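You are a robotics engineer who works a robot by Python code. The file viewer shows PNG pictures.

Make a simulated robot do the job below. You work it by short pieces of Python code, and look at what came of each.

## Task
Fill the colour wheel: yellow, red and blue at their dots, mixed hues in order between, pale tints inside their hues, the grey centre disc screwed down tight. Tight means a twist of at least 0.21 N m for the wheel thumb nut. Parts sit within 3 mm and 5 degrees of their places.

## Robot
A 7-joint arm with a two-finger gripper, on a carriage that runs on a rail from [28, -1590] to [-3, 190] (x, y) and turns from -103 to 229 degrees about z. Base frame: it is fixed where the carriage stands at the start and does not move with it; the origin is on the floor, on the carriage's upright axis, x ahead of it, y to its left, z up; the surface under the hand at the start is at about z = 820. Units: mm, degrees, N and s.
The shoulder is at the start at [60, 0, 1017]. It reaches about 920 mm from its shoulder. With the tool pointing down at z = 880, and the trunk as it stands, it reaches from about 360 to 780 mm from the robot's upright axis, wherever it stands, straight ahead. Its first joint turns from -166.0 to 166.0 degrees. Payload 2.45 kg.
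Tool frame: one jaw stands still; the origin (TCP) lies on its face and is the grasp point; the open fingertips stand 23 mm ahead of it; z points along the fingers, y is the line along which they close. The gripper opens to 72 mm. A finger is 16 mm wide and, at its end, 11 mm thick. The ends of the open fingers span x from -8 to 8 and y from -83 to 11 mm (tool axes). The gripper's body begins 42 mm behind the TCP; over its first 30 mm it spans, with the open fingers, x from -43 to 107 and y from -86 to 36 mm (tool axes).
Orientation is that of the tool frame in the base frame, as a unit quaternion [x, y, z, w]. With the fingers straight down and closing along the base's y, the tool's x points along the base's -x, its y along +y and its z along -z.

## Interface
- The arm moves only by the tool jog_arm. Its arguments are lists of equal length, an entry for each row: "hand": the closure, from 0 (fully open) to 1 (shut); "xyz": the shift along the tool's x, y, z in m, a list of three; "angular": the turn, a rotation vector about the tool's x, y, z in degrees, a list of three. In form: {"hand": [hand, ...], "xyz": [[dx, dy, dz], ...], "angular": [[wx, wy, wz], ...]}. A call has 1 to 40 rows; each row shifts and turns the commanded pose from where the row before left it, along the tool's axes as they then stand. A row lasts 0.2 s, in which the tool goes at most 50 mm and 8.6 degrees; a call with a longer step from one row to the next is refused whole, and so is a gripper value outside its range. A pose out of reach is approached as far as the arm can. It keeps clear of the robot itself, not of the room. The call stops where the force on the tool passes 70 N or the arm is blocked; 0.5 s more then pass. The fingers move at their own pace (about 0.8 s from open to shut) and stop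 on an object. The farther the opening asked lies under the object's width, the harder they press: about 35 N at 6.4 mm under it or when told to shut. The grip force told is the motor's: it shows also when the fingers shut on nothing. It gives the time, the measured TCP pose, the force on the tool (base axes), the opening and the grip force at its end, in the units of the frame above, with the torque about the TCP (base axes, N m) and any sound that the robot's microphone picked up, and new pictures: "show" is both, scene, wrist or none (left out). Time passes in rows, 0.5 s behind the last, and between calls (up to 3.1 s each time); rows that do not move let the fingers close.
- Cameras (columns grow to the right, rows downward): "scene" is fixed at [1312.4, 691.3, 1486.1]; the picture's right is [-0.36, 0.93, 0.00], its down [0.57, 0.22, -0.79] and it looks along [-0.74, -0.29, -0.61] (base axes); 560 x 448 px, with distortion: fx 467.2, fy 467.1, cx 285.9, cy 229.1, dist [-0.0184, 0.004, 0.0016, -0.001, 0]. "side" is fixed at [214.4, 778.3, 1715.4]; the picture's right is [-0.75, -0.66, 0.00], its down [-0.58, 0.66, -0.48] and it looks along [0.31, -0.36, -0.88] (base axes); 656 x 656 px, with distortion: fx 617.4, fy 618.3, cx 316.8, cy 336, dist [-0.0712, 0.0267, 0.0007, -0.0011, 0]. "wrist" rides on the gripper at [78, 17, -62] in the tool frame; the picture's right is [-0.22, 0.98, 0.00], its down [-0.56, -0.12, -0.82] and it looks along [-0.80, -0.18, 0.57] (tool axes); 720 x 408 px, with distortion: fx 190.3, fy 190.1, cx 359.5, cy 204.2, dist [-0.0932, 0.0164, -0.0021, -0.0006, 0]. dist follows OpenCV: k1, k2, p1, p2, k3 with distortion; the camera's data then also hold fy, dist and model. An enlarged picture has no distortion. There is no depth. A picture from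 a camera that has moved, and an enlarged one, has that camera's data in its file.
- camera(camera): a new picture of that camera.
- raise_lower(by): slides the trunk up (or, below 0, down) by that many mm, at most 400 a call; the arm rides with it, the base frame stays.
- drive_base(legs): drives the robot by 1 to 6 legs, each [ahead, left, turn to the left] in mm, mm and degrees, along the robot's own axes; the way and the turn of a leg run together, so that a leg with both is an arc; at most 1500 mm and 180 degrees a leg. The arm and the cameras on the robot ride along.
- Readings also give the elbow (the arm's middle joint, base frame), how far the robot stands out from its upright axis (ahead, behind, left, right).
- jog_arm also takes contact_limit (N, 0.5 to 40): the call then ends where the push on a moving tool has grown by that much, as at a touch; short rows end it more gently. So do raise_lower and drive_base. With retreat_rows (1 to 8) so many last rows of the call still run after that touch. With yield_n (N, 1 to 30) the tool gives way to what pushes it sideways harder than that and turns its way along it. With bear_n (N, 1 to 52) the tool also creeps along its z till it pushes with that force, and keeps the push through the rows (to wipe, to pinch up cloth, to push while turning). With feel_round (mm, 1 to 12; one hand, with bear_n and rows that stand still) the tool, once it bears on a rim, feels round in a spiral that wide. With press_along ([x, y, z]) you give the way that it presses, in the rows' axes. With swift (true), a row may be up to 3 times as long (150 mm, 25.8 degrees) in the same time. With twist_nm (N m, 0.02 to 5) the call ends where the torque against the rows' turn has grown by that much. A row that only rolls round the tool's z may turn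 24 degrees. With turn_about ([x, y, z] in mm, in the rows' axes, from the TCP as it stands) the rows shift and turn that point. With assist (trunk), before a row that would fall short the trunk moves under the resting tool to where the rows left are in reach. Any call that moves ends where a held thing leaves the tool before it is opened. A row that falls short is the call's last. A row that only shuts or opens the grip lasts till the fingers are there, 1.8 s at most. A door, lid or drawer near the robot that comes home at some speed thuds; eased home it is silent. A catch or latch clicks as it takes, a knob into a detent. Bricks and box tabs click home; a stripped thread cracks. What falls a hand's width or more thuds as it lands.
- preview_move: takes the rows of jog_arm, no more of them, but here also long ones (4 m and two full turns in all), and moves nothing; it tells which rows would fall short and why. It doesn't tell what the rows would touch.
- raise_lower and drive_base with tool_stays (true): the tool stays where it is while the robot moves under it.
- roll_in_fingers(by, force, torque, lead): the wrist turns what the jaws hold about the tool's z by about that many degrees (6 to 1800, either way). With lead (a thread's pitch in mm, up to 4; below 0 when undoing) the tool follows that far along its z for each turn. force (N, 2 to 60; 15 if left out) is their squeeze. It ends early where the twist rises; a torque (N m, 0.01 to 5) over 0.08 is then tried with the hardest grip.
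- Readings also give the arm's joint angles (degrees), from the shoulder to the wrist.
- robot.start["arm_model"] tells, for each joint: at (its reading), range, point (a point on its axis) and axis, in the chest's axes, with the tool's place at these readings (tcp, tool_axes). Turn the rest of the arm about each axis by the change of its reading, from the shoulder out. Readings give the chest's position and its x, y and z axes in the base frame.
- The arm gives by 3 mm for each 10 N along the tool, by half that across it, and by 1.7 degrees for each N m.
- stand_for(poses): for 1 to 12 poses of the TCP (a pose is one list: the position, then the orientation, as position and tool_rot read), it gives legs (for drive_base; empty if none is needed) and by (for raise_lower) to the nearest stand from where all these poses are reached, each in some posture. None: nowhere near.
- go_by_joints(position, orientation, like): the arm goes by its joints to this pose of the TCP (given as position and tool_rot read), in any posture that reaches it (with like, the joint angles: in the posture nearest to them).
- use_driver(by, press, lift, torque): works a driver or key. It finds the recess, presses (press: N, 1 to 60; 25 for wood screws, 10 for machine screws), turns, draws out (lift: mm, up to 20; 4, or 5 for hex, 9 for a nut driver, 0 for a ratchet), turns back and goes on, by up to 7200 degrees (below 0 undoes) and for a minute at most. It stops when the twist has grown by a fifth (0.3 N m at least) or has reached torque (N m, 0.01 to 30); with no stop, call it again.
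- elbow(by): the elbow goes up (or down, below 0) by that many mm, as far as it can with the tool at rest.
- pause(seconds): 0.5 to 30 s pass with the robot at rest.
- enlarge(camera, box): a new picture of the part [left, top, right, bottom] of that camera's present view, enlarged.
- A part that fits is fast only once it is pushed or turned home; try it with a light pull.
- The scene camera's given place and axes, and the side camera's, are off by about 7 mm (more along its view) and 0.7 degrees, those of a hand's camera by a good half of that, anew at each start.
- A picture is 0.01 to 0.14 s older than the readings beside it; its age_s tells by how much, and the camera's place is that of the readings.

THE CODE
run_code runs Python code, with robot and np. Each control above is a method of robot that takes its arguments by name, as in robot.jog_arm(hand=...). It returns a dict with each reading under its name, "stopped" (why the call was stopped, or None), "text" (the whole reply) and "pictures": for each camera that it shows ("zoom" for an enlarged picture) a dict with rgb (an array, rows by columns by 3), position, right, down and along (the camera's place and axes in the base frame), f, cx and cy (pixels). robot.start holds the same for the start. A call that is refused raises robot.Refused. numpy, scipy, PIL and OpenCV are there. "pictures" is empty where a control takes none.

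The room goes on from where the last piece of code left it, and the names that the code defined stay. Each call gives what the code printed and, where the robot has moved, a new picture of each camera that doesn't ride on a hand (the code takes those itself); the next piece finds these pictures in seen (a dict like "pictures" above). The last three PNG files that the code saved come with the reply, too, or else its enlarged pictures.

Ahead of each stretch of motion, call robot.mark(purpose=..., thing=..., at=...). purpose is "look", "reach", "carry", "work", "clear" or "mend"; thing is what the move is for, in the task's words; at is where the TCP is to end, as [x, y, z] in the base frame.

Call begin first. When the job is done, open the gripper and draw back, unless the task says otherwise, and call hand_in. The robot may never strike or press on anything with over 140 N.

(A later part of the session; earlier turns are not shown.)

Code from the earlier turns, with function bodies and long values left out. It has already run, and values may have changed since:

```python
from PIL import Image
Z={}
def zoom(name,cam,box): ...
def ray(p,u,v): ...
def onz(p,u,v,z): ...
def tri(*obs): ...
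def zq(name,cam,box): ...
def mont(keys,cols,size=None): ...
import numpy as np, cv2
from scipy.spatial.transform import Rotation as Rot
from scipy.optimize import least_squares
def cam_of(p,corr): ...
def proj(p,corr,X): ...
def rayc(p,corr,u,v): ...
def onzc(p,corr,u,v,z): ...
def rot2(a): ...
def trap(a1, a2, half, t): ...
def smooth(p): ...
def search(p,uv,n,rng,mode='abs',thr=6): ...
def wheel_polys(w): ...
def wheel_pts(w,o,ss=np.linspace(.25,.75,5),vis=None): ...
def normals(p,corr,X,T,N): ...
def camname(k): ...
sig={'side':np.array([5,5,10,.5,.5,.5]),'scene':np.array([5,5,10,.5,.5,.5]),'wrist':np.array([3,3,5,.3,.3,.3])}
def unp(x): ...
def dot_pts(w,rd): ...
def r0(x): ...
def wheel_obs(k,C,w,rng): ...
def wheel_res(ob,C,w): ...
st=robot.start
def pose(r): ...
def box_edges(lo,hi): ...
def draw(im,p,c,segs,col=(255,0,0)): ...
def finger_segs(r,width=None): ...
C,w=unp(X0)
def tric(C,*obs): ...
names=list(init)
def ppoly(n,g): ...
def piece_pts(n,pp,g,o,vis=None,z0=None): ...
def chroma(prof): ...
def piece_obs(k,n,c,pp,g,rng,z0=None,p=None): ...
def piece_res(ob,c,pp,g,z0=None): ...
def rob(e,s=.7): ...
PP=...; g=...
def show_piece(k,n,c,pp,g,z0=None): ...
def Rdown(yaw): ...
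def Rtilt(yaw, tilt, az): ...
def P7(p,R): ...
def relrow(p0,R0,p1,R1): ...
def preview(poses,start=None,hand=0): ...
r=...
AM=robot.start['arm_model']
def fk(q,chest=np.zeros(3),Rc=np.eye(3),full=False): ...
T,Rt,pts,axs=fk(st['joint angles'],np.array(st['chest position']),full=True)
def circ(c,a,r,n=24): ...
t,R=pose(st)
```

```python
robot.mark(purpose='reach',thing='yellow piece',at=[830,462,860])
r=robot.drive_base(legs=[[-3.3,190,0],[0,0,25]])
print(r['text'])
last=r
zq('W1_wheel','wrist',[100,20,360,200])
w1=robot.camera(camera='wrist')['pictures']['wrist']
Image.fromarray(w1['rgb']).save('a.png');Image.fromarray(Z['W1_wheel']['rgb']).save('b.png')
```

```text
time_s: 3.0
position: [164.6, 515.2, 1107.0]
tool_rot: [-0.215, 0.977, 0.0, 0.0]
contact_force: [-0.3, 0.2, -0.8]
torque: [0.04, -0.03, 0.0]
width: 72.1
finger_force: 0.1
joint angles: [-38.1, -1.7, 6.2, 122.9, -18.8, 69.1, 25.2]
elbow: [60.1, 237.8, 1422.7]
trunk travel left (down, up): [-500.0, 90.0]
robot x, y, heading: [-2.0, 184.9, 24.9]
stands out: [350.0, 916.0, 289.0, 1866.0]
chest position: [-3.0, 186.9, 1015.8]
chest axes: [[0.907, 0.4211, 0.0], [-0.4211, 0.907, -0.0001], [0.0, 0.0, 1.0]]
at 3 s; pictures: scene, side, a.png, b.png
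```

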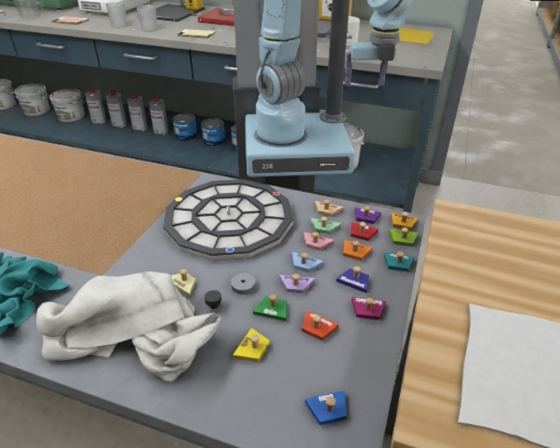

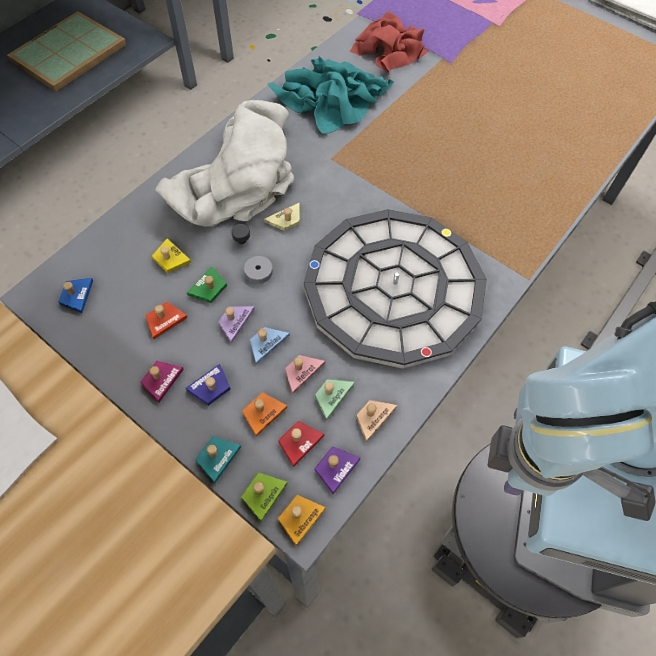

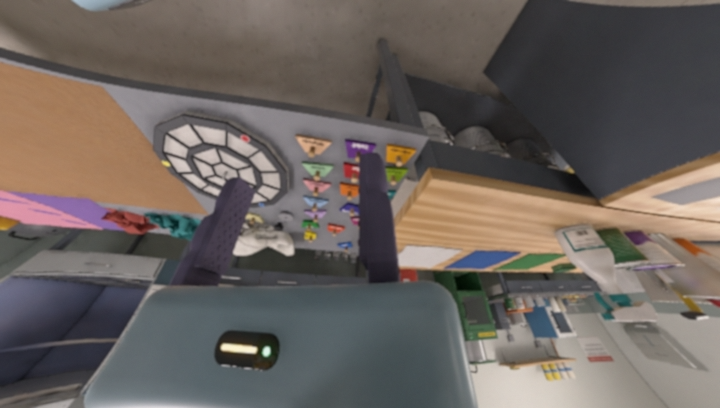

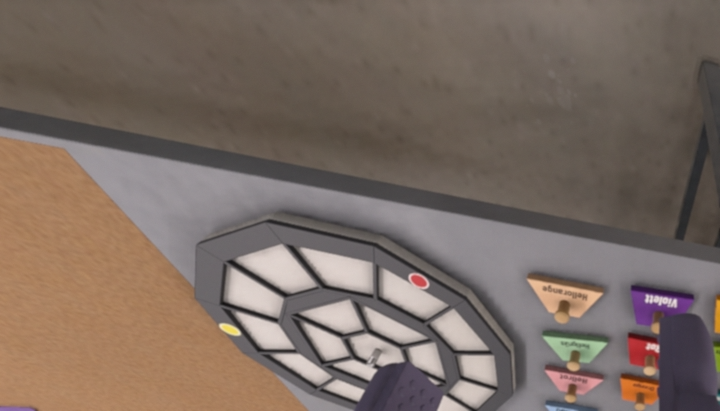

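```python
def zoom_at(name,cam,X,half,c=None,ref=None):
    ref=ref if ref is not None else robot.start['pictures'][cam]
    u,v=proj(ref,C[cam],np.array(X,float))[0];H,W=ref['rgb'].shape[:2]
    hw=half;hh=half*H/W
    u=np.clip(u,hw,W-hw);v=np.clip(v,hh,H-hh)
    return zq(name,cam,[round(u-hw),round(v-hh),round(u+hw),round(v+hh)])
zq('W1_wheel','wrist',[145,105,300,205]);zq('W1_a','wrist',[290,130,420,205]);zq('W1_b','wrist',[270,185,390,255])
views={'W0':['W0_wheel','W0_a','W0_b'],'W1':['W1_wheel','W1_a','W1_b']}
wk=['S_w0','S_w1','S_w2','S_w3','S_w4','C_w0','C_w1','C_w2','C_w3','C_w4','W0_wheel','W1_wheel']
pk=[(pre+n,n) for n in names for pre in ('S_','C_')]
pk+=[('W0_a',n) for n in ['Hellorange','Hellgruen','Hellrot','Violett','Rot','Orange','Blaugruen','Hellblau']]+[('W0_b',n) for n in ['Gelb','Gruen','Rotorange','Blau','Rotviolett','Hellviolett']]
pk+=[('W1_a',n) for n in ['Hellorange','Hellgruen','Hellrot','Violett','Gelborange']]+[('W1_b',n) for n in ['Gelb','Gruen','Rotorange','Blau','Hellblau','Hellviolett']]
from scipy.sparse import lil_matrix
def bundle(C,w,g,PP,V,wk,pk,rngs=(5,3),extra=None,sigV=np.array([.5,.5,.5,.06,.06,.06])):
    vn=sorted(V);pn=names
    def pack(C,w,g,PP,V): return np.r_[C['side'],C['scene'],C['wrist'],w[:11],g,np.concatenate([PP[n] for n in pn]),np.concatenate([V[v] for v in vn])]
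    def unpack(x):
        C={'side':x[0:6],'scene':x[6:12],'wrist':x[12:18]};w=np.r_[x[18:29],153];g=x[29:40]
        PP=dict(zip(pn,x[40:40+3*len(pn)].reshape(-1,3)));V=dict(zip(vn,x[40+3*len(pn):].reshape(-1,6)));return C,w,g,PP,V
    def cc(k,C,V): return C['wrist']+V[k.split('_')[0]] if k[0]=='W' else C[camname(k)]
    x=pack(C,w,g,PP,V)
    for rng in rngs:
        C,w,g,PP,V=unpack(x)
        wo=[wheel_obs(k,{camname(k):cc(k,C,V)},w,rng) for k in wk]
        po=[piece_obs(k,n,cc(k,C,V),PP[n],g,rng) for k,n in pk]
        def idx(k):
            b={'side':0,'scene':6,'wrist':12}[camname(k)];I=list(range(b,b+6))
            if k[0]=='W': j=40+3*len(pn)+6*vn.index(k.split('_')[0]);I+=list(range(j,j+6))
            return I
        blocks=[(lambda x:np.concatenate([unpack(x)[0][k]/sig[k] for k in sig]),list(range(18))),
                (lambda x:(x[40+3*len(pn):].reshape(-1,6)/sigV).ravel(),list(range(40+3*len(pn),len(x))))]
        for o in wo:
            def f(x,o=o):
                C,w,g,PP,V=unpack(x);return rob(wheel_res(o,{camname(o['k']):cc(o['k'],C,V)},w))*.6
            blocks.append((f,idx(o['k'])+list(range(18,29))))
        for o in po:
            def f(x,o=o):
                C,w,g,PP,V=unpack(x);return rob(piece_res(o,cc(o['k'],C,V),PP[o['name']],g))*.6
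            j=40+3*pn.index(o['name']);blocks.append((f,idx(o['k'])+list(range(29,40))+[j,j+1,j+2]))
        if extra: blocks.append((lambda x:extra(*unpack(x)),list(range(40))))
        def F(x): return np.concatenate([b[0](x) for b in blocks])
        def J(x):
            out=[]
            for f,I in blocks:
                r=f(x);Jb=np.zeros((len(r),len(x)))
                for i in I:
                    y=x.copy();y[i]+=1e-4;Jb[:,i]=(f(y)-r)/1e-4
                out.append(Jb)
            return np.vstack(out)
        s=least_squares(F,x,jac=J,max_nfev=12,x_scale='jac');x=s.x
    sd=np.sqrt(np.diag(np.linalg.inv(s.jac.T@s.jac)))
    C,w,g,PP,V=unpack(x)
    print({k:v.round(2) for k,v in C.items()});print('w',w.round(2));print('g',g.round(2));print({k:v.round(2) for k,v in V.items()});print('sd',sd[:23].round(2))
    print([(o['k'],int(o['ok'].sum()),round(float(np.median(abs(wheel_res(o,{camname(o['k']):cc(o['k'],C,V)},w)))),2)) for o in wo if o['k'][0]=='W'])
    print([(o['k'],o['name'],int(o['ok'].sum()),round(float(np.median(abs(piece_res(o,cc(o['k'],C,V),PP[o['name']],g)))),2)) for o in po if o['k'][0]=='W' and o['ok'].any()])
    return C,w,g,PP,V
import time;t0=time.time()
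V={'W0':np.zeros(6),'W1':np.zeros(6)}
C,w,g,PP,V=bundle(C,w,g,PP,V,wk,pk,(6,3));print(time.time()-t0)
zoom_at('C1_f','scene',np.array(last['position'])+[15,-33,-5],40)
im=Z['C1_f']['rgb'].copy();draw(im,Z['C1_f'],C['scene'],finger_segs(last),(0,255,0));Image.fromarray(im).save('a.png')
ims=[]
for k in ['W0_t1','W0_t2']:
    im=Z[k]['rgb'].copy();draw(im,Z[k],C['wrist'],finger_segs(st),(0,255,0));ims.append(im)
Image.fromarray(mont(ims,2)).save('b.png')
```

```text
{'side': array([ 1.19, -1.49, -6.46,  0.04,  0.37,  0.53]), 'scene': array([-5.18, -6.69, -9.  ,  0.24,  1.15,  0.23]), 'wrist': array([-0.54, -1.2 , 11.02, -0.26,  0.03, -0.14])}
w [490.36 241.39  26.95 840.92   5.71  88.83 133.83  28.51  31.66  70.66
   1.54 153.  ]
g [822.33   9.5   17.79  25.76  26.42  14.75  22.81  24.66   5.84   7.39
  21.42]
{'W0': array([-0.13,  0.02, -0.29, -0.01,  0.01,  0.03]), 'W1': array([ 0.11, -0.05,  0.4 , -0.  , -0.01, -0.03])}
sd [2.67 2.07 3.23 0.02 0.06 0.11 3.52 3.41 5.04 0.01 0.1  0.07 1.63 2.4
 2.41 0.04 0.11 0.08 2.69 1.93 0.12 3.02 0.06]
[('W0_wheel', 300, 0.22), ('W1_wheel', 291, 0.15)]
[('W0_a', 'Hellorange', 45, 0.13), ('W0_a', 'Hellgruen', 47, 0.18), ('W0_a', 'Hellrot', 51, 0.19), ('W0_a', 'Violett', 50, 0.23), ('W0_a', 'Rot', 45, 0.22), ('W0_a', 'Orange', 53, 0.12), ('W0_a', 'Blaugruen', 48, 0.26), ('W0_a', 'Hellblau', 35, 0.33), ('W0_b', 'Gelb', 52, 0.29), ('W0_b', 'Gruen', 53, 0.2), ('W0_b', 'Rotorange', 50, 0.18), ('W0_b', 'Blau', 46, 0.4), ('W0_b', 'Rotviolett', 47, 0.21), ('W0_b', 'Hellviolett', 47, 0.33), ('W1_a', 'Hellorange', 46, 0.11), ('W1_a', 'Hellgruen', 47, 0.23), ('W1_a', 'Hellrot', 46, 0.38), ('W1_a', 'Violett', 39, 0.18), ('W1_a', 'Gelborange', 40, 0.25), ('W1_b', 'Gelb', 46, 0.3), ('W1_b', 'Gruen', 40, 0.39), ('W1_b', 'Rotorange', 48, 0.21), ('W1_b',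 'Blau', 33, 0.34), ('W1_b', 'Hellblau', 47, 0.18), ('W1_b', 'Hellviolett', 47, 0.28)]
43.2850615978241
at 3 s; pictures: a.png, b.png
```

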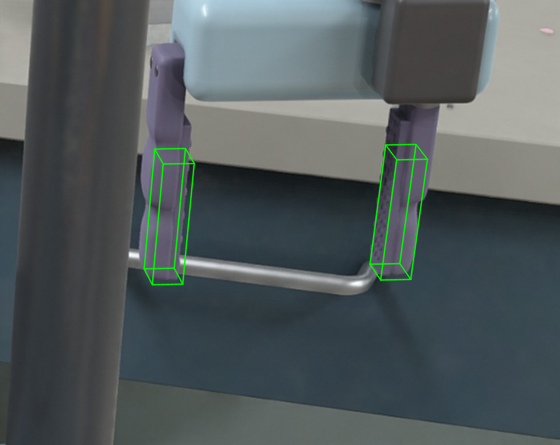

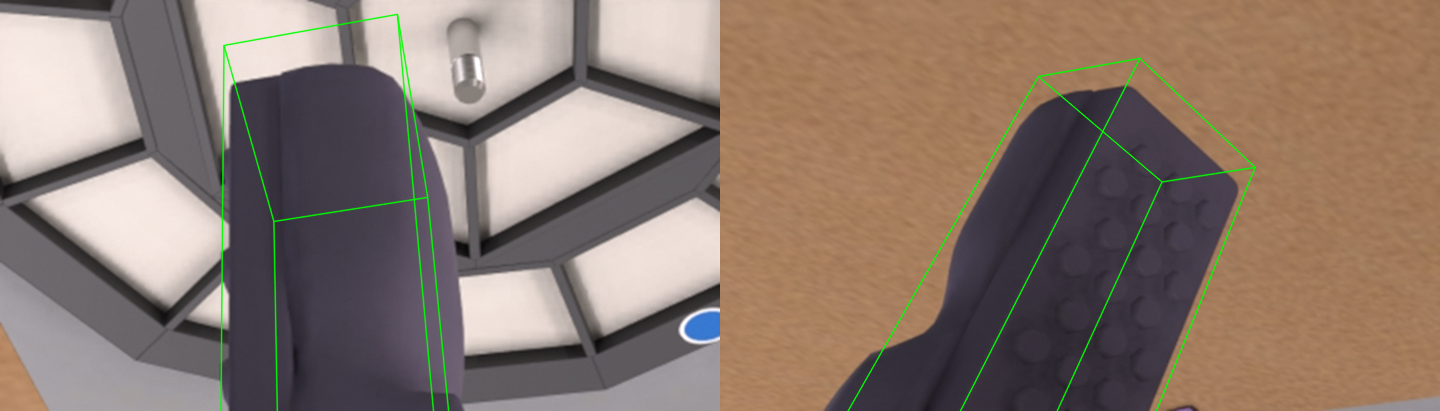

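```python
D0=np.diag([-1.,1,-1])
def RR(yaw,tilt=0,roll=0): return Rot.from_euler('ZY',[yaw,tilt],degrees=True).as_matrix()@D0@Rot.from_euler('z',roll,degrees=True).as_matrix()
def hnd(wd): return float(np.clip(1-wd/72.,0,1))
def S(p,yaw,tilt=0,roll=0,wd=30): return np.r_[np.array(p,float),yaw,tilt,roll,wd]
def ang(Ra,Rb): return np.degrees(Rot.from_matrix(Ra.T@Rb).magnitude())
def plan(s0,wps,vmax=210,wmax=40,sm=0.5):
    # wps: list of state or (state,vmax) ; returns states at 0.2 s, corners rounded and ends eased
    P=[np.array(s0,float)];T=[0]
    for wp in wps:
        s,v=(wp if isinstance(wp,tuple) else (wp,vmax));d=s-P[-1]
        a=sum(ang(RR(*(P[-1]+d*i/8)[3:6]),RR(*(P[-1]+d*(i+1)/8)[3:6])) for i in range(8))
        T.append(T[-1]+max(np.linalg.norm(d[:3])/v,a/wmax,0.1));P.append(np.array(s,float))
    P=np.array(P);T=np.array(T);n=int(np.ceil((T[-1]+sm)/0.2-1e-6));T*= (n*0.2-sm)/T[-1]
    out=[]
    for i in range(1,n+1):
        ts=i*0.2-np.linspace(0,sm,21)
        out.append([np.interp(ts,T,P[:,j]).mean() for j in range(7)])
    return np.array(out)
def rows_of(s0,states,piv=None):
    X=[];A=[];H=[];a=s0
    for b in states:
        x,an=relrow(a[:3],RR(*a[3:6]),b[:3],RR(*b[3:6]));X.append(x);A.append(an);H.append(hnd(b[6]));a=b
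    return dict(hand=H,xyz=X,angular=A)
LOG=[]
def report(r):
    p,R=pose(r);e=np.degrees(Rot.from_matrix(R@RR(*cmd[3:6]).T).as_rotvec())
    print('t',r['time_s'],'stop',r['stopped'],'pos',p,'dpos',(p-cmd[:3]).round(1),'drot',e.round(2),'F',r['contact_force'],'w',r['width'],'ff',r['finger_force'],'q',r['joint angles'],'ch',r['chest position'][2])
    ex=[l for l in r['text'].split('\n') if l.split(':')[0] not in ('time_s','position','tool_rot','contact_force','torque','width','finger_force','joint angles','elbow','trunk travel left (down, up)','robot x, y, heading','stands out','chest position','chest axes')]
    if ex: print('   ',ex)
def run(states,check=True,**kw):
    global cmd,last
    states=np.array(states)
    for i in range(0,len(states),40):
        ch=states[i:i+40];rw=rows_of(cmd,ch)
        if check:
            t=robot.preview_move(**rw)['text']
            if 'every row is in reach' not in t: print('PREVIEW',t);return None
        r=robot.jog_arm(**rw,**kw);cmd=ch[-1].copy();last=r;LOG.append((cmd.copy(),r));report(r)
        if r['stopped']: return r
    return r
cmd=S(last['position'],24.9,0,0,72)
print(Rot.from_quat(last['tool_rot']).as_euler('ZYX',degrees=True), last['tool_rot'])
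SH=np.array([-3+60*.907,186.9+60*.4211,1016])
def grasp_state(n,yaw,tilt,gap,wd,back=0,pp=None,z0=None):
    pp=PP[n] if pp is None else pp;z0=g[0] if z0 is None else z0
    R=RR(yaw,tilt);head=np.r_[pp[:2],z0+g[1]+19.5]
    t=head+R[:,1]*(7.4+gap)-R[:,2]*(10+back)
    return S(t,yaw,tilt,0,wd)
def wrist_d(s): return np.linalg.norm(s[:3]-RR(*s[3:6])[:,2]*181.6-SH)
for tl in (28,30,32,34):
    sG=grasp_state('Gelb',-158,tl,3,32);print(tl,sG.round(1),wrist_d(sG))
sPre=grasp_state('Gelb',-158,32,5,32,back=45)
st_=plan(cmd,[S([560,450,1030],-110,10,0,45),grasp_state('Gelb',-158,32,5,32,back=90),(sPre,120)])
print(len(st_),robot.preview_move(**rows_of(cmd,st_))['text'])
print(st_.round(0)[::3])
```

```text
[-155.17845056    0.         -180.        ] [-0.215, 0.977, 0.0, 0.0]
28 [ 831.8  446.7  860.2 -158.    28.     0.    32. ] 730.0513383602301
30 [ 831.6  446.5  860.  -158.    30.     0.    32. ] 724.22044713515
32 [ 831.3  446.4  859.8 -158.    32.     0.    32. ] 718.5211541024493
34 [ 831.   446.3  859.6 -158.    34.     0.    32. ] 712.9636408359297
28 every row is in reach
[[ 170.  514. 1106.   23.    0.    0.   72.]
 [ 229.  505. 1095.    3.    2.    0.   68.]
 [ 298.  493. 1081.  -21.    3.    0.   63.]
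 [ 368.  482. 1067.  -45.    5.    0.   58.]
 [ 438.  470. 1054.  -68.    7.    0.   53.]
 [ 508.  459. 1040.  -92.    9.    0.   49.]
 [ 587.  447. 1019. -115.   13.    0.   43.]
 [ 689.  437.  977. -137.   22.    0.   38.]
 [ 783.  430.  932. -156.   31.    0.   33.]
 [ 810.  436.  898. -158.   32.    0.   32.]]
at 3 s; pictures: scene, side
```

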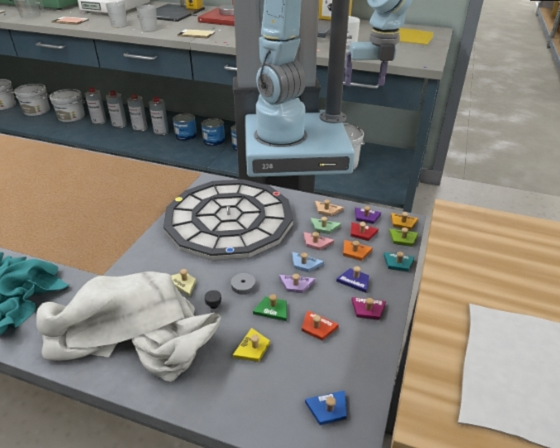

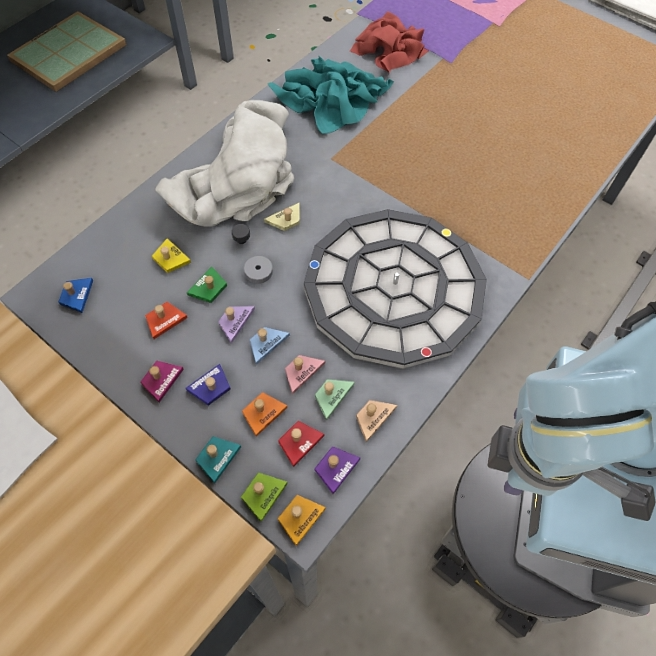

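```python
robot.mark(purpose='reach',thing='yellow piece',at=grasp_state('Gelb',-158,32,1,32)[:3].round().tolist())
r=run(st_,check=False)
w2=robot.camera(camera='wrist')['pictures']['wrist'];Z['W2_full']=w2
im=w2['rgb'].copy()
for n in names:
    X=piece_pts(n,PP[n],g,w2['position'])[0]
    if ((X-w2['position'])@w2['along']>20).all():
        for u,v in proj(w2,C['wrist'],X)[:36]:
            if 0<u<720 and 0<v<408: cv2.circle(im,(int(u*16),int(v*16)),12,(0,255,255),-1,cv2.LINE_AA,4)
Image.fromarray(cv2.resize(im,None,fx=2,fy=2)).save('a.png')
```

```text
t 9.1 stop None pos [810.1 435.6 898.9] dpos [ 0.2 -0.   0.9] drot [ 0.02  0.19 -0.03] F [0.0, -0.6, -0.2] w 31.9 ff 0.0 q [-2.7, 68.7, -34.2, 49.1, 38.5, 47.8, 136.3] ch 1015.8
    ["joints allow a turn about the tool's z of: [40.0, -350.0]"]
at 9 s; pictures: scene, side, a.png
```

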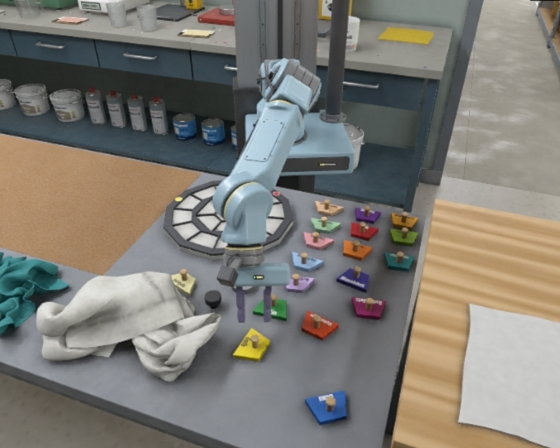

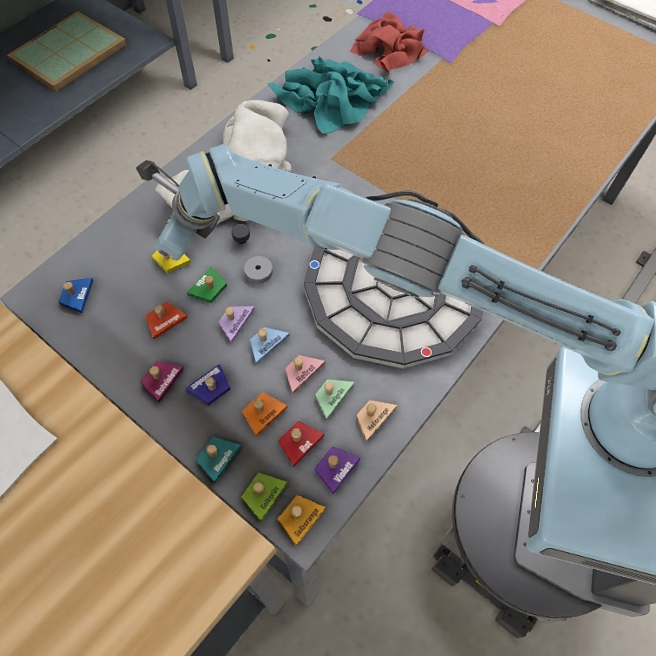

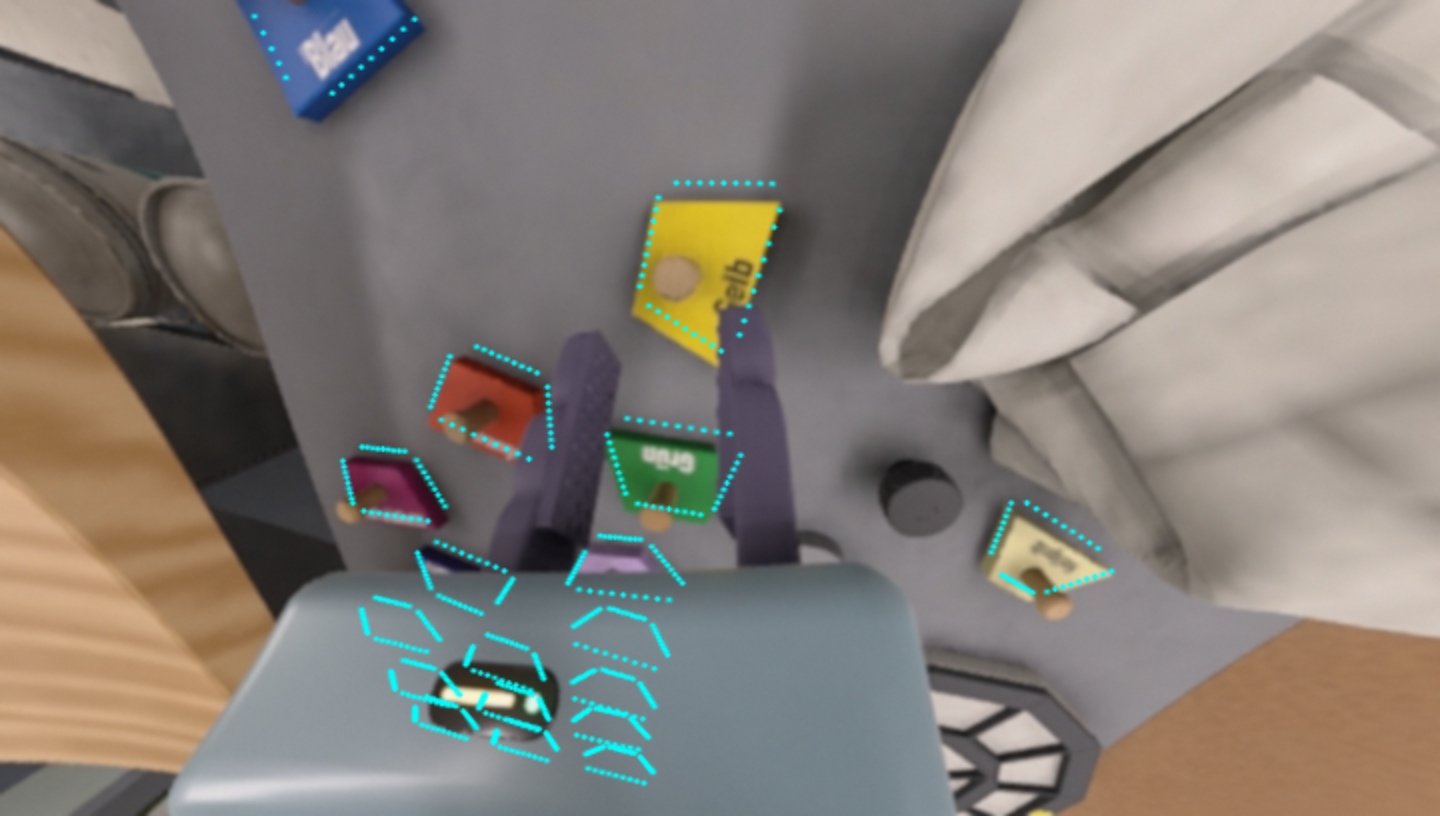

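```python
def wzoom(name,X,half=60,ref=None):
    ref=ref if ref is not None else Z[name.split('_')[0]+'_full']
    return zoom_at(name,'wrist',X,half,ref=ref)
zq('W2_a','wrist',[260,85,450,193]);zq('W2_b','wrist',[155,165,385,285]);zq('W2_c','wrist',[430,220,590,320]);zq('W2_d','wrist',[100,0,230,70]);zq('W2_e','wrist',[440,315,600,407])
zoom_at('C2_f','scene',np.array(last['position'])+[0,15,-5],40)
kn={'Gelb':(338,139),'Gruen':(327.5,259),'Hellgelb':(526.5,303),'Rotorange':(226.5,215),'Rotviolett':(173.5,256)}
def f(v): return np.r_[np.concatenate([proj(w2,C['wrist']+v,np.r_[PP[n][:2],g[0]+g[1]+21])[0]-q for n,q in kn.items()]),v/np.array([5,5,5,.3,.3,.3])]
s=least_squares(f,np.zeros(6));print(s.x.round(2),s.fun.round(1));V['W2']=s.x
pk2=[(k,n) for k,n in pk if k[0]!='W' or n in('Hellorange','Violett','Hellrot','Gelb','Blau','Rotorange')]+[('W2_a','Gelb'),('W2_b','Gruen'),('W2_b','Rotorange'),('W2_b','Rotviolett'),('W2_c','Hellgelb'),('W2_d','Blau')]
Image.fromarray(mont([show_piece(k,n,C['wrist']+V['W2'],PP[n],g) for k,n in pk2[-6:]],2)).save('a.png')
im=Z['C2_f']['rgb'].copy();draw(im,Z['C2_f'],C['scene'],finger_segs(last),(0,255,0));Image.fromarray(im).save('b.png')
```

```text
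[ 1.52 -5.95 -2.3  -0.07  0.31  0.13] [-0.9  0.1 -0.3  0.2  0.5  0.4  1.6 -1.  -0.5  0.2  0.3 -1.2 -0.5 -0.2
  1.   0.4]
at 9 s; pictures: a.png, b.png
```

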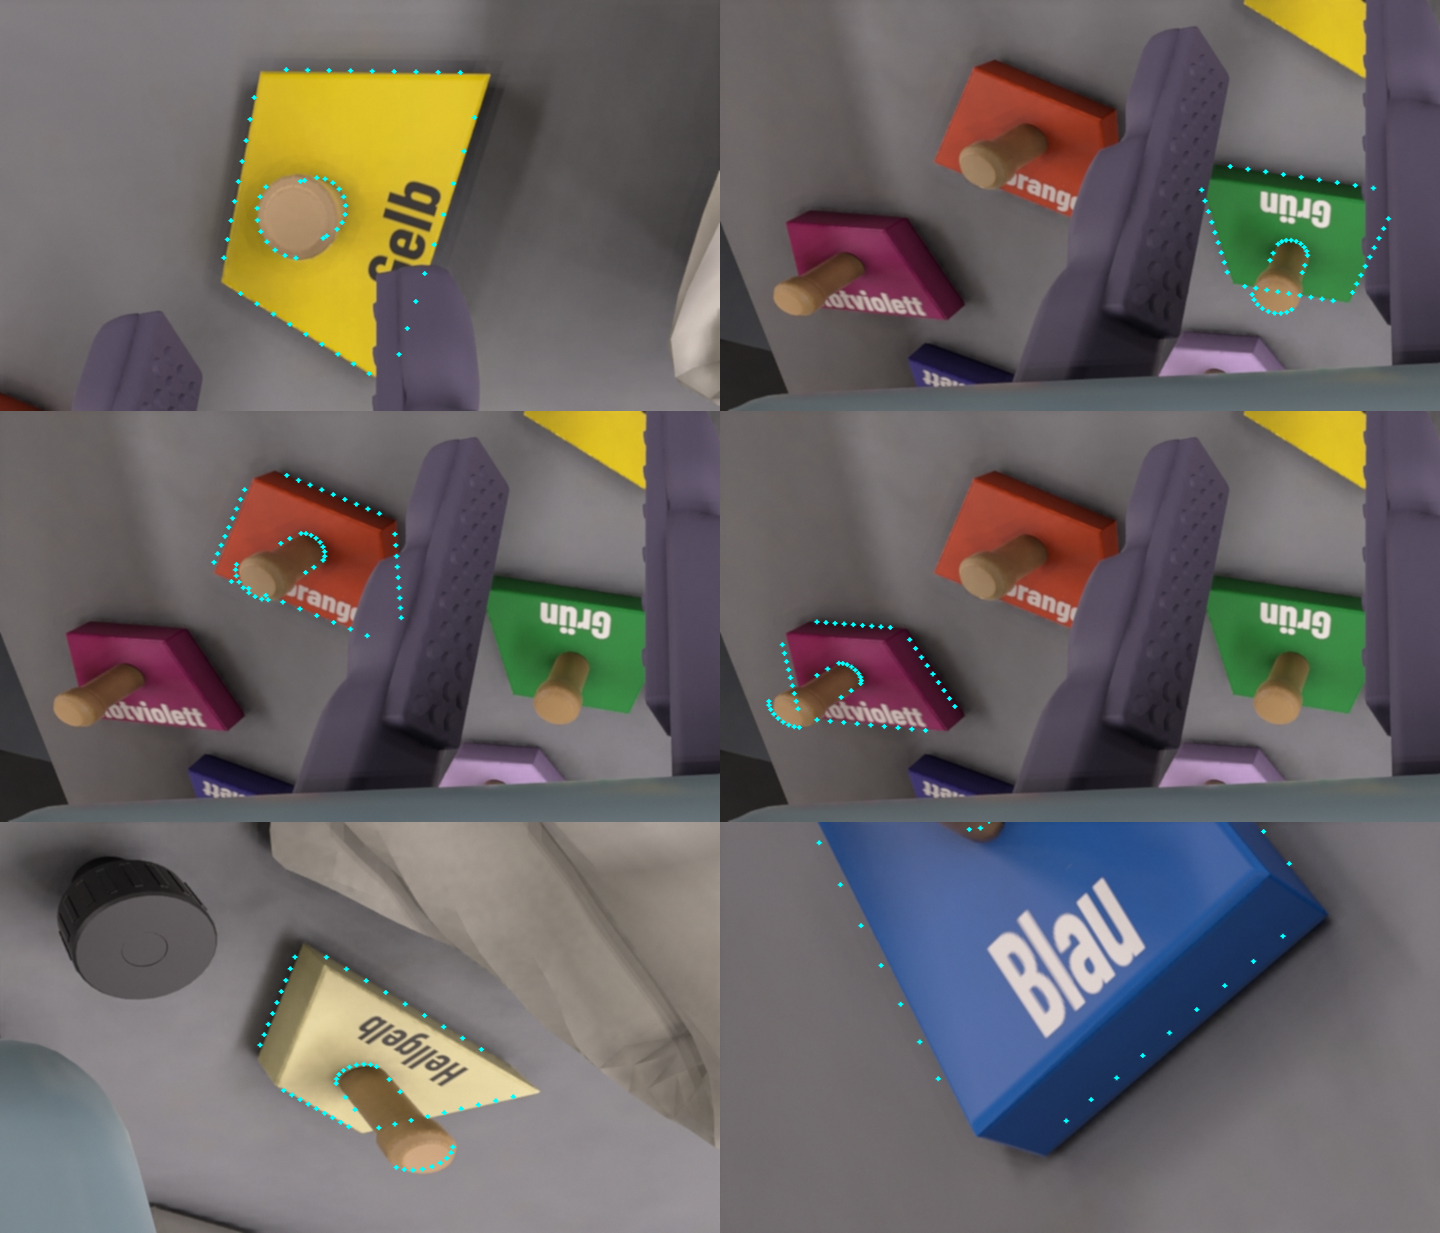

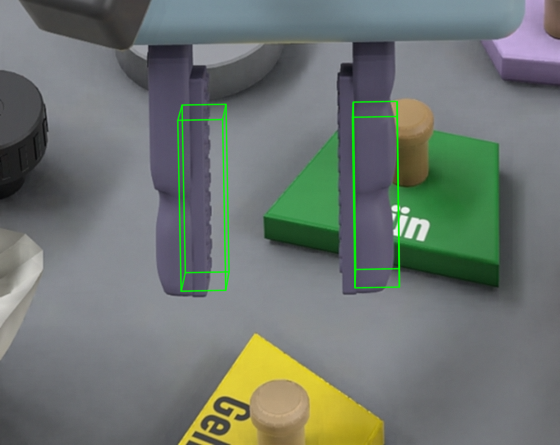

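```python
R2=last;R1=LOG and dict(position=[164.6,515.2,1107.0],tool_rot=[-0.215,0.977,0,0],width=72.1)
# (picture, reading, tool point, pixel, sigma px)
FO=[('C2_f',R2,[7.5,0,22.5],(210,295),3),('C2_f',R2,[7.5,-31.9,22.5],(341,293),3),
    ('W0_t1',st,[7.5,-0.3,22.5],(229,86),10),('W0_t2',st,[7.5,-71.6,22.5],(410,85),7),('W0_t2',st,[-7.5,-71.6,22.5],(521,187),7),
    ('S_f',st,[0,9.5,22],(272,535),8)]
def extra(C,w,g,PP,V):
    out=[]
    for k,rd,tp,px,sg in FO:
        t,R=pose(rd);out.append((proj(Z[k],C[camname(k)],t+R@tp)[0]-px)/sg)
    return np.concatenate(out)
print(extra(C,w,g,PP,V).round(1))
# blue in its own wide search first
pk3=pk2[:-1]
t0=time.time()
Cb,wb,gb,PPb,Vb=bundle(C,w,g,PP,V,wk,pk3,(7,3),extra=extra);print(time.time()-t0)
print(extra(Cb,wb,gb,PPb,Vb).round(1))
Image.fromarray(mont([show_piece(k,n,Cb['wrist']+Vb['W2'],PPb[n],gb) for k,n in pk2[-6:]],2)).save('a.png')
im=Z['C2_f']['rgb'].copy();draw(im,Z['C2_f'],Cb['scene'],finger_segs(last),(0,255,0));Image.fromarray(im).save('b.png')
```

```text
[ 5.1 -2.6  4.5 -2.7 -0.8 -2.9  2.3 -2.9  1.9 -2.9  0.1 -0.1]
{'side': array([ 4.28,  0.89, -2.05,  0.04,  0.29,  0.37]), 'scene': array([-0.74, -7.48, -1.44,  0.24,  1.01,  0.12]), 'wrist': array([-0.59, -3.59, 11.67, -0.27,  0.17, -0.2 ])}
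w [488.2  242.88  27.12 840.25   5.67  88.39 133.16  28.37  31.5   70.3
   1.53 153.  ]
g [821.75   9.44  17.71  25.64  26.29  14.69  22.67  24.55   5.82   7.37
  21.29]
{'W0': array([ 0.31, -0.08, -0.38,  0.  ,  0.03, -0.  ]), 'W1': array([-0.47, -0.14,  0.12,  0.01, -0.01, -0.07]), 'W2': array([-0.23, -0.42, -0.2 , -0.01, -0.04,  0.07])}
sd [0.65 0.52 1.12 0.02 0.03 0.05 0.82 0.48 1.1  0.01 0.04 0.03 0.35 0.33
 0.57 0.04 0.05 0.05 0.34 0.31 0.06 0.47 0.06]
[('W0_wheel', 299, 0.21), ('W1_wheel', 293, 0.16)]
[('W0_a', 'Hellorange', 46, 0.16), ('W0_a', 'Hellrot', 51, 0.19), ('W0_a', 'Violett', 49, 0.21), ('W0_b', 'Gelb', 47, 0.26), ('W0_b', 'Rotorange', 49, 0.2), ('W0_b', 'Blau', 52, 0.35), ('W1_a', 'Hellorange', 46, 0.12), ('W1_a', 'Hellrot', 49, 0.34), ('W1_a', 'Violett', 38, 0.21), ('W1_b', 'Gelb', 46, 0.34), ('W1_b', 'Rotorange', 48, 0.2), ('W1_b', 'Blau', 42, 0.35), ('W2_a', 'Gelb', 38, 0.32), ('W2_b', 'Gruen', 43, 0.34), ('W2_b', 'Rotorange', 42, 0.25), ('W2_b', 'Rotviolett', 46, 0.23), ('W2_c', 'Hellgelb', 46, 0.2)]
46.075851917266846
[ 0.7  0.4  0.5  0.3 -1.1  0.6  1.2  0.5  0.9  0.3  0.2 -1.9]
at 9 s; pictures: a.png, b.png
```

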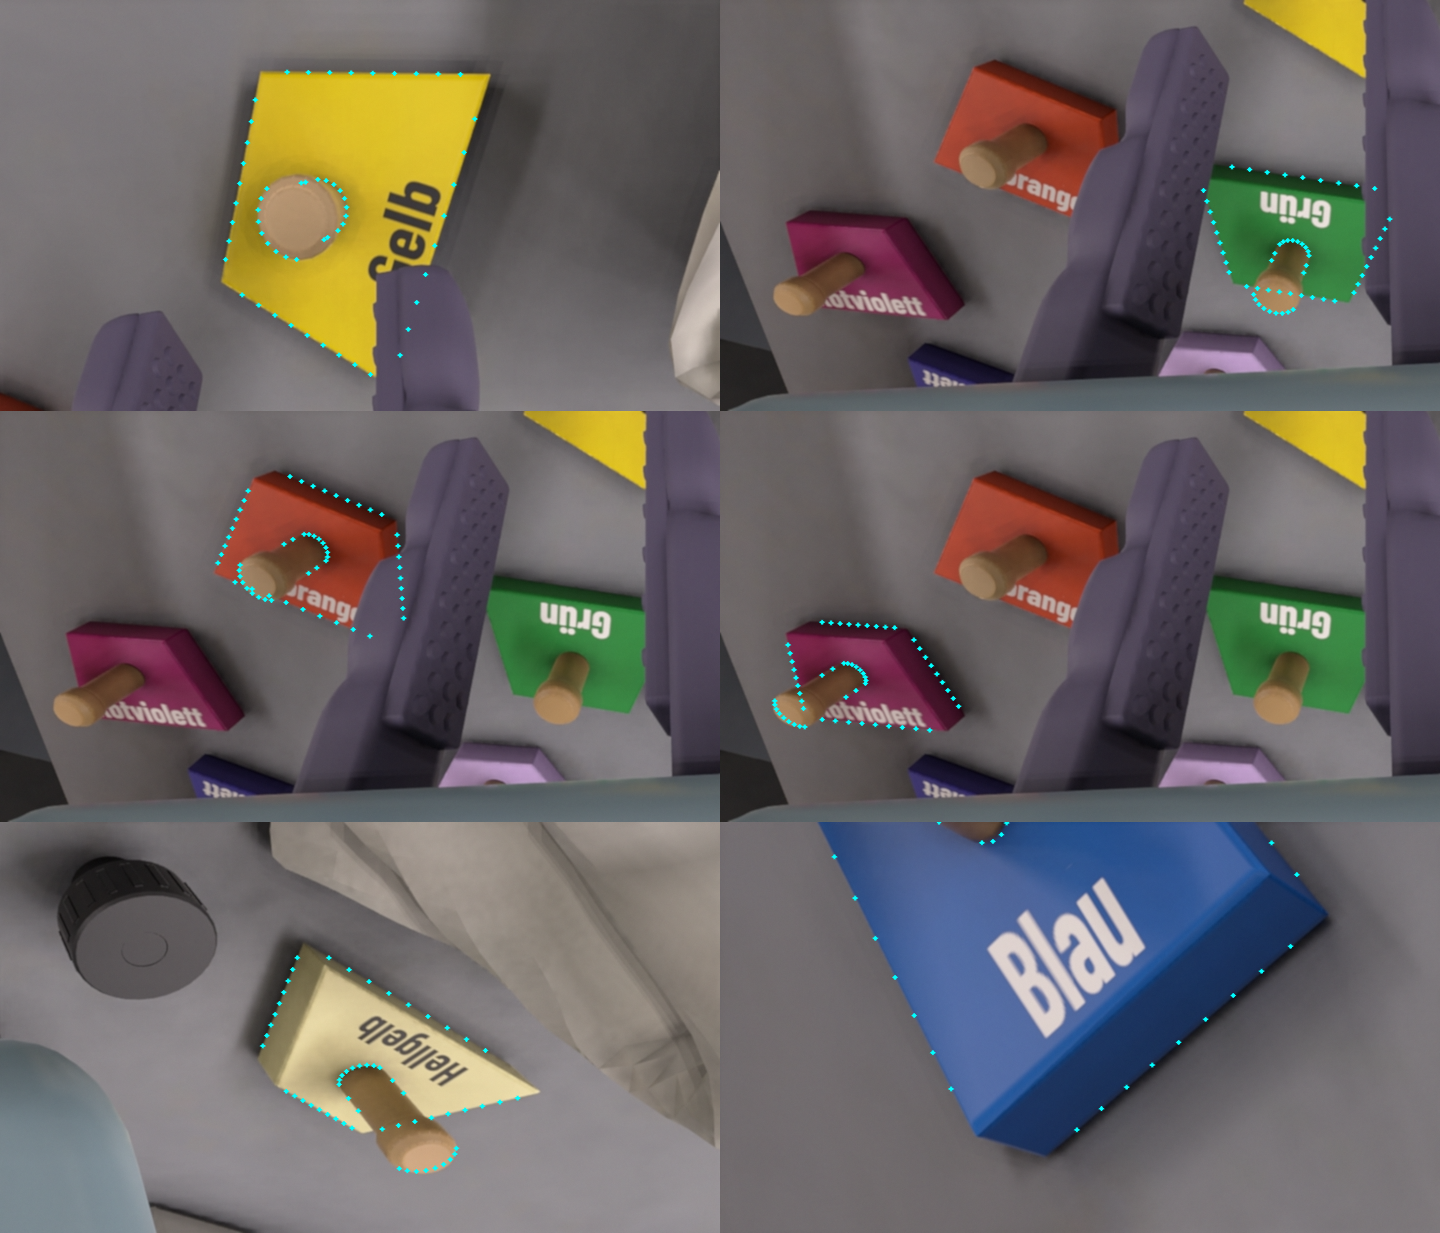

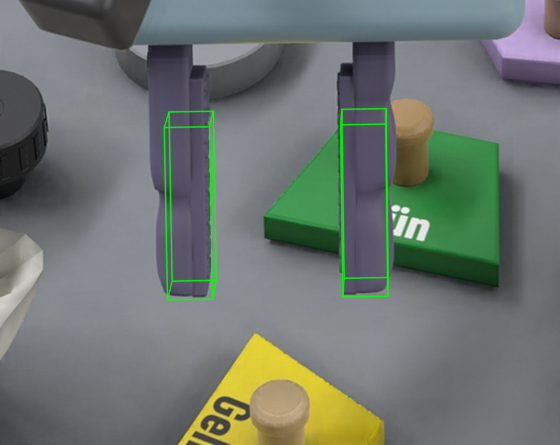

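```python
C,w,g,PP,V=Cb,wb,gb,PPb,Vb
for n in names: print(n,PP[n].round(1))
a=grasp_state('Gelb',-158,32,4,30,back=18);b=grasp_state('Gelb',-158,32,2.5,28);c=grasp_state('Gelb',-158,32,0.6,9)
b[2]-=.5;c[2]-=.5
sts=plan(cmd,[(a,90),(b,50)],sm=0.3)
c1=c.copy();c1[6]=20
r=run(np.vstack([sts,[c1,c]]))
def wfull(tag):
    p=robot.camera(camera='wrist')['pictures']['wrist'];Z[tag+'_full']=p;return p
wfull('W3');zq('W3_a','wrist',[250,85,450,200])
zoom_at('C3_f','scene',np.r_[PP['Gelb'][:2],850],40)
Image.fromarray(show_piece('W3_a','Gelb',C['wrist'],PP['Gelb'],g)).save('a.png');Image.fromarray(show_piece('C3_f','Gelb',C['scene'],PP['Gelb'],g)).save('b.png')
```

```text
Gelb [827.8 459.5 -94.8]
Gruen [725.  452.8   5.4]
Rotorange [746.4 546.8 169.2]
Hellviolett [ 654.8  474.3 -167.6]
Hellblau [587.  468.7 176. ]
Hellgelb [722.6 256.9 -18. ]
Rotviolett [ 668.8  627.4 -169. ]
Blauviolett [589.3 583.9  -9.4]
Orange [507.3 561.6 176.1]
Hellrot [508.9 469.9 177. ]
Rot [433.5 560.3 177. ]
Blaugruen [ 510.7  659.4 -172. ]
Hellgruen [ 445.3  471.  -175.8]
Hellorange [373.7 456.8 179.1]
Violett [ 365.9  555.9 -177.7]
Gelbgruen [ 420.9  655.3 -172.5]
Gelborange [ 358.  645. -178.]
Blau [ 899.   616.6 -145.8]
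t 11.8 stop None pos [826.5 450.5 857.8] dpos [ 0.6  0.4 -0.9] drot [-0.05  0.32 -0.29] F [0.1, -0.1, -0.1] w 13.7 ff 21.8 q [-1.3, 76.4, -35.8, 38.2, 37.5, 49.8, 141.2] ch 1015.8
    ["joints allow a turn about the tool's z of: [40.0, -350.0]"]
at 12 s; pictures: scene, side, a.png, b.png
```

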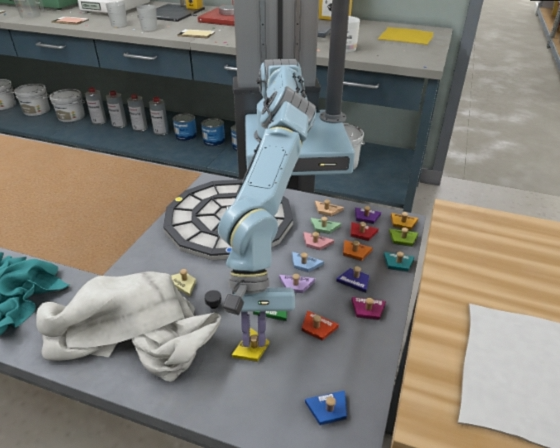

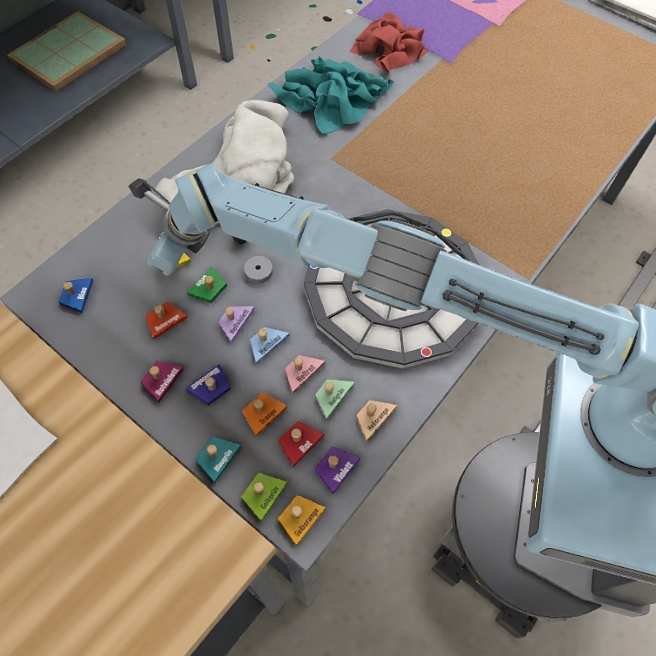

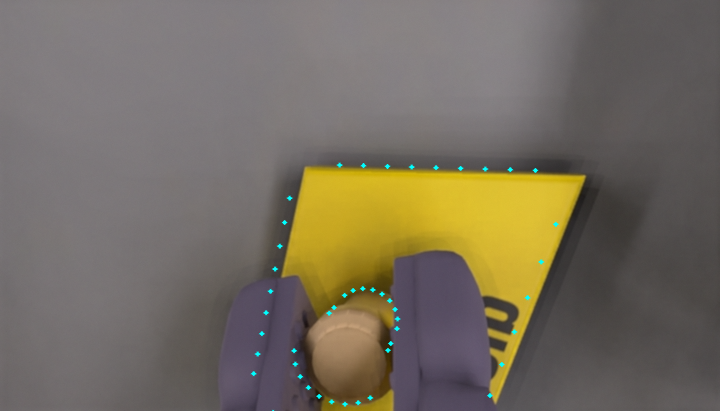

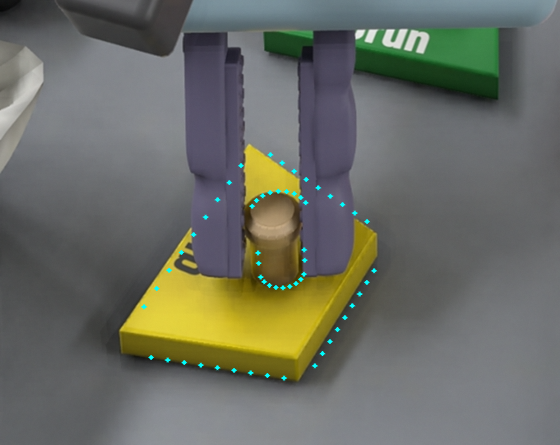

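```python
def prism(poly,z0,z1,R=np.eye(3),t=np.zeros(3),m=0):
    T=np.roll(poly,-1,0)-poly;N=np.stack([T[:,1],-T[:,0]],1);N/=np.linalg.norm(N,axis=1)[:,None]
    Nn=np.vstack([np.c_[N,np.zeros(len(N))],[0,0,1],[0,0,-1]]);d=np.r_[(N*poly).sum(1),z1,-z0]+m
    Nw=Nn@R.T;return Nw,d+Nw@t
def rect(x0,x1,y0,y1): return np.array([[x0,y0],[x1,y0],[x1,y1],[x0,y1]],float)
def ngon(r,n=12): return r*np.c_[np.cos(np.arange(n)*2*np.pi/n),np.sin(np.arange(n)*2*np.pi/n)]
def hidden(o,X,solids,eps=1.0):
    D=X-o;L=np.linalg.norm(D,axis=1);h=np.zeros(len(X),bool)
    for N,d in solids:
        a=d-N@o;b=D@N.T
        with np.errstate(divide='ignore',invalid='ignore'): tt=a/b
        lo=np.where(b<0,tt,-np.inf).max(1).clip(0,None);hi=np.minimum(np.where(b>0,tt,np.inf).min(1),1-eps/L)
        h|=(lo<hi)
    return h
def hand_solids(rd,m=1.2,cam=False):
    t,R=pose(rd);wd=rd['width']
    S_=[prism(rect(-8,8,0,12.5),-45,23,R,t,m),prism(rect(-8,8,-wd-12.5,-wd),-45,23,R,t,m),prism(rect(-9,9,0,15),-45,2,R,t,m),prism(rect(-9,9,-wd-15,-wd),-45,2,R,t,m),prism(rect(-21,21,-84,32),-80,-42,R,t,m),prism(rect(-44,-20,-18,18),-86,-45,R,t,m)]
    if cam:
        S_+=[prism(ngon(38),-150,-78,R,t,m),prism(rect(62,108,-5,40),-100,-42,R,t,m),prism(rect(30,80,-5,30),-105,-75,R,t,m)]
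        Rc=np.array(rd['chest axes']).T;_,_,pts,axs=fk(rd['joint angles'],np.array(rd['chest position']),Rc,True)
        for a,b,rr in ((pts[1],pts[3],70),(pts[3],pts[5],65),(pts[5],pts[6],50)):
            z=(b-a)/np.linalg.norm(b-a);Rz=Rot.align_vectors([z],[[0,0,1]])[0].as_matrix();S_.append(prism(ngon(rr,8),-55,np.linalg.norm(b-a)+(55 if rr>50 else 0),Rz,a))
    return S_
def Rp(q): return Rot.from_rotvec(np.radians([q[4],q[5],0])).as_matrix()@Rot.from_euler('z',q[3],degrees=True).as_matrix()
def piece_solids(n,q,m=.8,plate=True):
    R=Rp(q);t=np.array(q[:3]);S_=[prism(ngon(7.6),g[1]+15,g[1]+22,R,t,m),prism(ngon(6),g[1],g[1]+16,R,t,m)]
    return S_+[prism(ppoly(n,g),0,g[1],R,t,m)] if plate else S_
def held_obs(k,c,n,q,rng,solids):
    p=Z[k];o,_=cam_of(p,c);R=Rp(q);t=np.array(q[:3]);ol=R.T@(o-t)
    Xl,T,N,vis=piece_pts(n,np.zeros(3),g,ol,z0=0);X=Xl@R.T+t
    uv,nn=normals(p,c,X,T@R.T,N@R.T);qq,ok=search(p,uv,nn,rng,chroma,thr=3)
    ok&=~hidden(o,X,solids);ok[:36]&=~hidden(o,X[:36],piece_solids(n,q,plate=False))
    ok[36:49]&=~hidden(o,X[36:49],piece_solids(n,q,.5,plate=False)[:1])
    if np.hypot(*ol[:2])<0.3*ol[2]: ok[45:49]=False
    return dict(k=k,Xl=Xl[ok],q=qq[ok],n=nn[ok])
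def held_res(ob,c,q): return ((proj(Z[ob['k']],c,ob['Xl']@Rp(q).T+q[:3])-ob['q'])*ob['n']).sum(1)
def fit_piece(n,q0,kc,rd,sq=(3,3,.7,3,1,1),rngs=(14,8,4,3),other=[]):
    q0=np.array(q0,float);q=q0.copy()
    for rng in rngs:
        obs=[(held_obs(k,c,n,q,rng,hand_solids(rd,cam=k[0]!='W')+other),c) for k,c in kc]
        f=lambda y:np.concatenate([rob(held_res(o,c,y),max(.8,rng/4))*.7 for o,c in obs if len(o['q'])]+[(y-q0)/np.array(sq)])
        s=least_squares(f,q);q=s.x
    info=[(o['k'],len(o['q']),round(float(np.median(abs(held_res(o,c,q)))),2) if len(o['q']) else 0) for o,c in obs]
    return q,obs,info,np.sqrt(np.diag(np.linalg.inv(s.jac.T@s.jac)))
def dots_on(im,uv,col=(0,255,255),r=26):
    for u,v in uv:
        if abs(u)<5000 and abs(v)<5000: cv2.circle(im,(int(u*16),int(v*16)),r,col,-1,cv2.LINE_AA,4)
    return im
def show_obs(ob,c,q): return dots_on(Z[ob['k']]['rgb'].copy(),proj(Z[ob['k']],c,ob['Xl']@Rp(q).T+q[:3])) if len(ob['q']) else Z[ob['k']]['rgb'].copy()
q0=np.r_[PP['Gelb'][:2]+[.5,-1.3],g[0],PP['Gelb'][2],0,0]
for kc in ([('W3_a',C['wrist'])],[('C3_f',C['scene'])],[('W3_a',C['wrist']),('C3_f',C['scene'])]):
    q,obs,info,sd=fit_piece('Gelb',q0,kc,last);print(q.round(2),sd.round(2),info)
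Image.fromarray(show_obs(*obs[0],q)).save('a.png')
PHI={'Blau':0,'Blauviolett':30,'Violett':60,'Rotviolett':90,'Rot':120,'Rotorange':150,'Orange':180,'Gelborange':210,'Gelb':240,'Gelbgruen':270,'Gruen':300,'Blaugruen':330,'Hellblau':0,'Hellviolett':60,'Hellrot':120,'Hellorange':180,'Hellgelb':240,'Hellgruen':300}
def slot(n):
    a=w[2]+PHI[n]
    if n.startswith('Hell'): rr=(w[8]+w[9])/2-(g[6]-g[5])/2
    else: rr=(w[5]+w[6])/2-(g[3]-g[2])/2
    return np.r_[w[:2]+rot2(a)@[rr,0],w[3]-w[4],a,0,0]
print(slot('Gelb'),slot('Hellgelb'))
for n,hf,hw,(d1,d2),(a1,a2) in (('Gelb',15,g[4],g[2:4],w[5:7]),('Hellgelb',30,g[7],g[5:7],w[8:10])):
    rr=np.linalg.norm(slot(n)[:2]-w[:2]);print(n,'radial play',(a2-a1-d1-d2)/2,'side',(rr*np.tan(np.radians(hf))-hw)*np.cos(np.radians(hf))-w[10])
```

```text
[ 8.2756e+02  4.5800e+02  8.2209e+02 -9.5020e+01  1.0000e-01  2.4000e-01] [0.09 0.16 0.45 0.31 0.91 0.69] [('W3_a', 16, 0.14)]
[ 8.2836e+02  4.5774e+02  8.2167e+02 -9.4960e+01 -5.5000e-01 -1.9000e-01] [0.48 0.24 0.65 0.4  0.57 0.37] [('C3_f', 37, 0.19)]
[ 8.2754e+02  4.5748e+02  8.2067e+02 -9.4790e+01 -5.0000e-01 -2.0000e-01] [0.1  0.13 0.19 0.3  0.6  0.35] [('W3_a', 13, 0.36), ('C3_f', 32, 0.18)]
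[482.83639357 136.19906508 834.57099684 267.12189026   0.
   0.        ] [485.84424162 196.02722903 834.57099684 267.12189026   0.
   0.        ]
Gelb radial play 0.7125052231700195 side 0.7188551734335984
Hellgelb radial play 0.7210981733341537 side 0.6635338370825077
at 12 s; pictures: a.png
```

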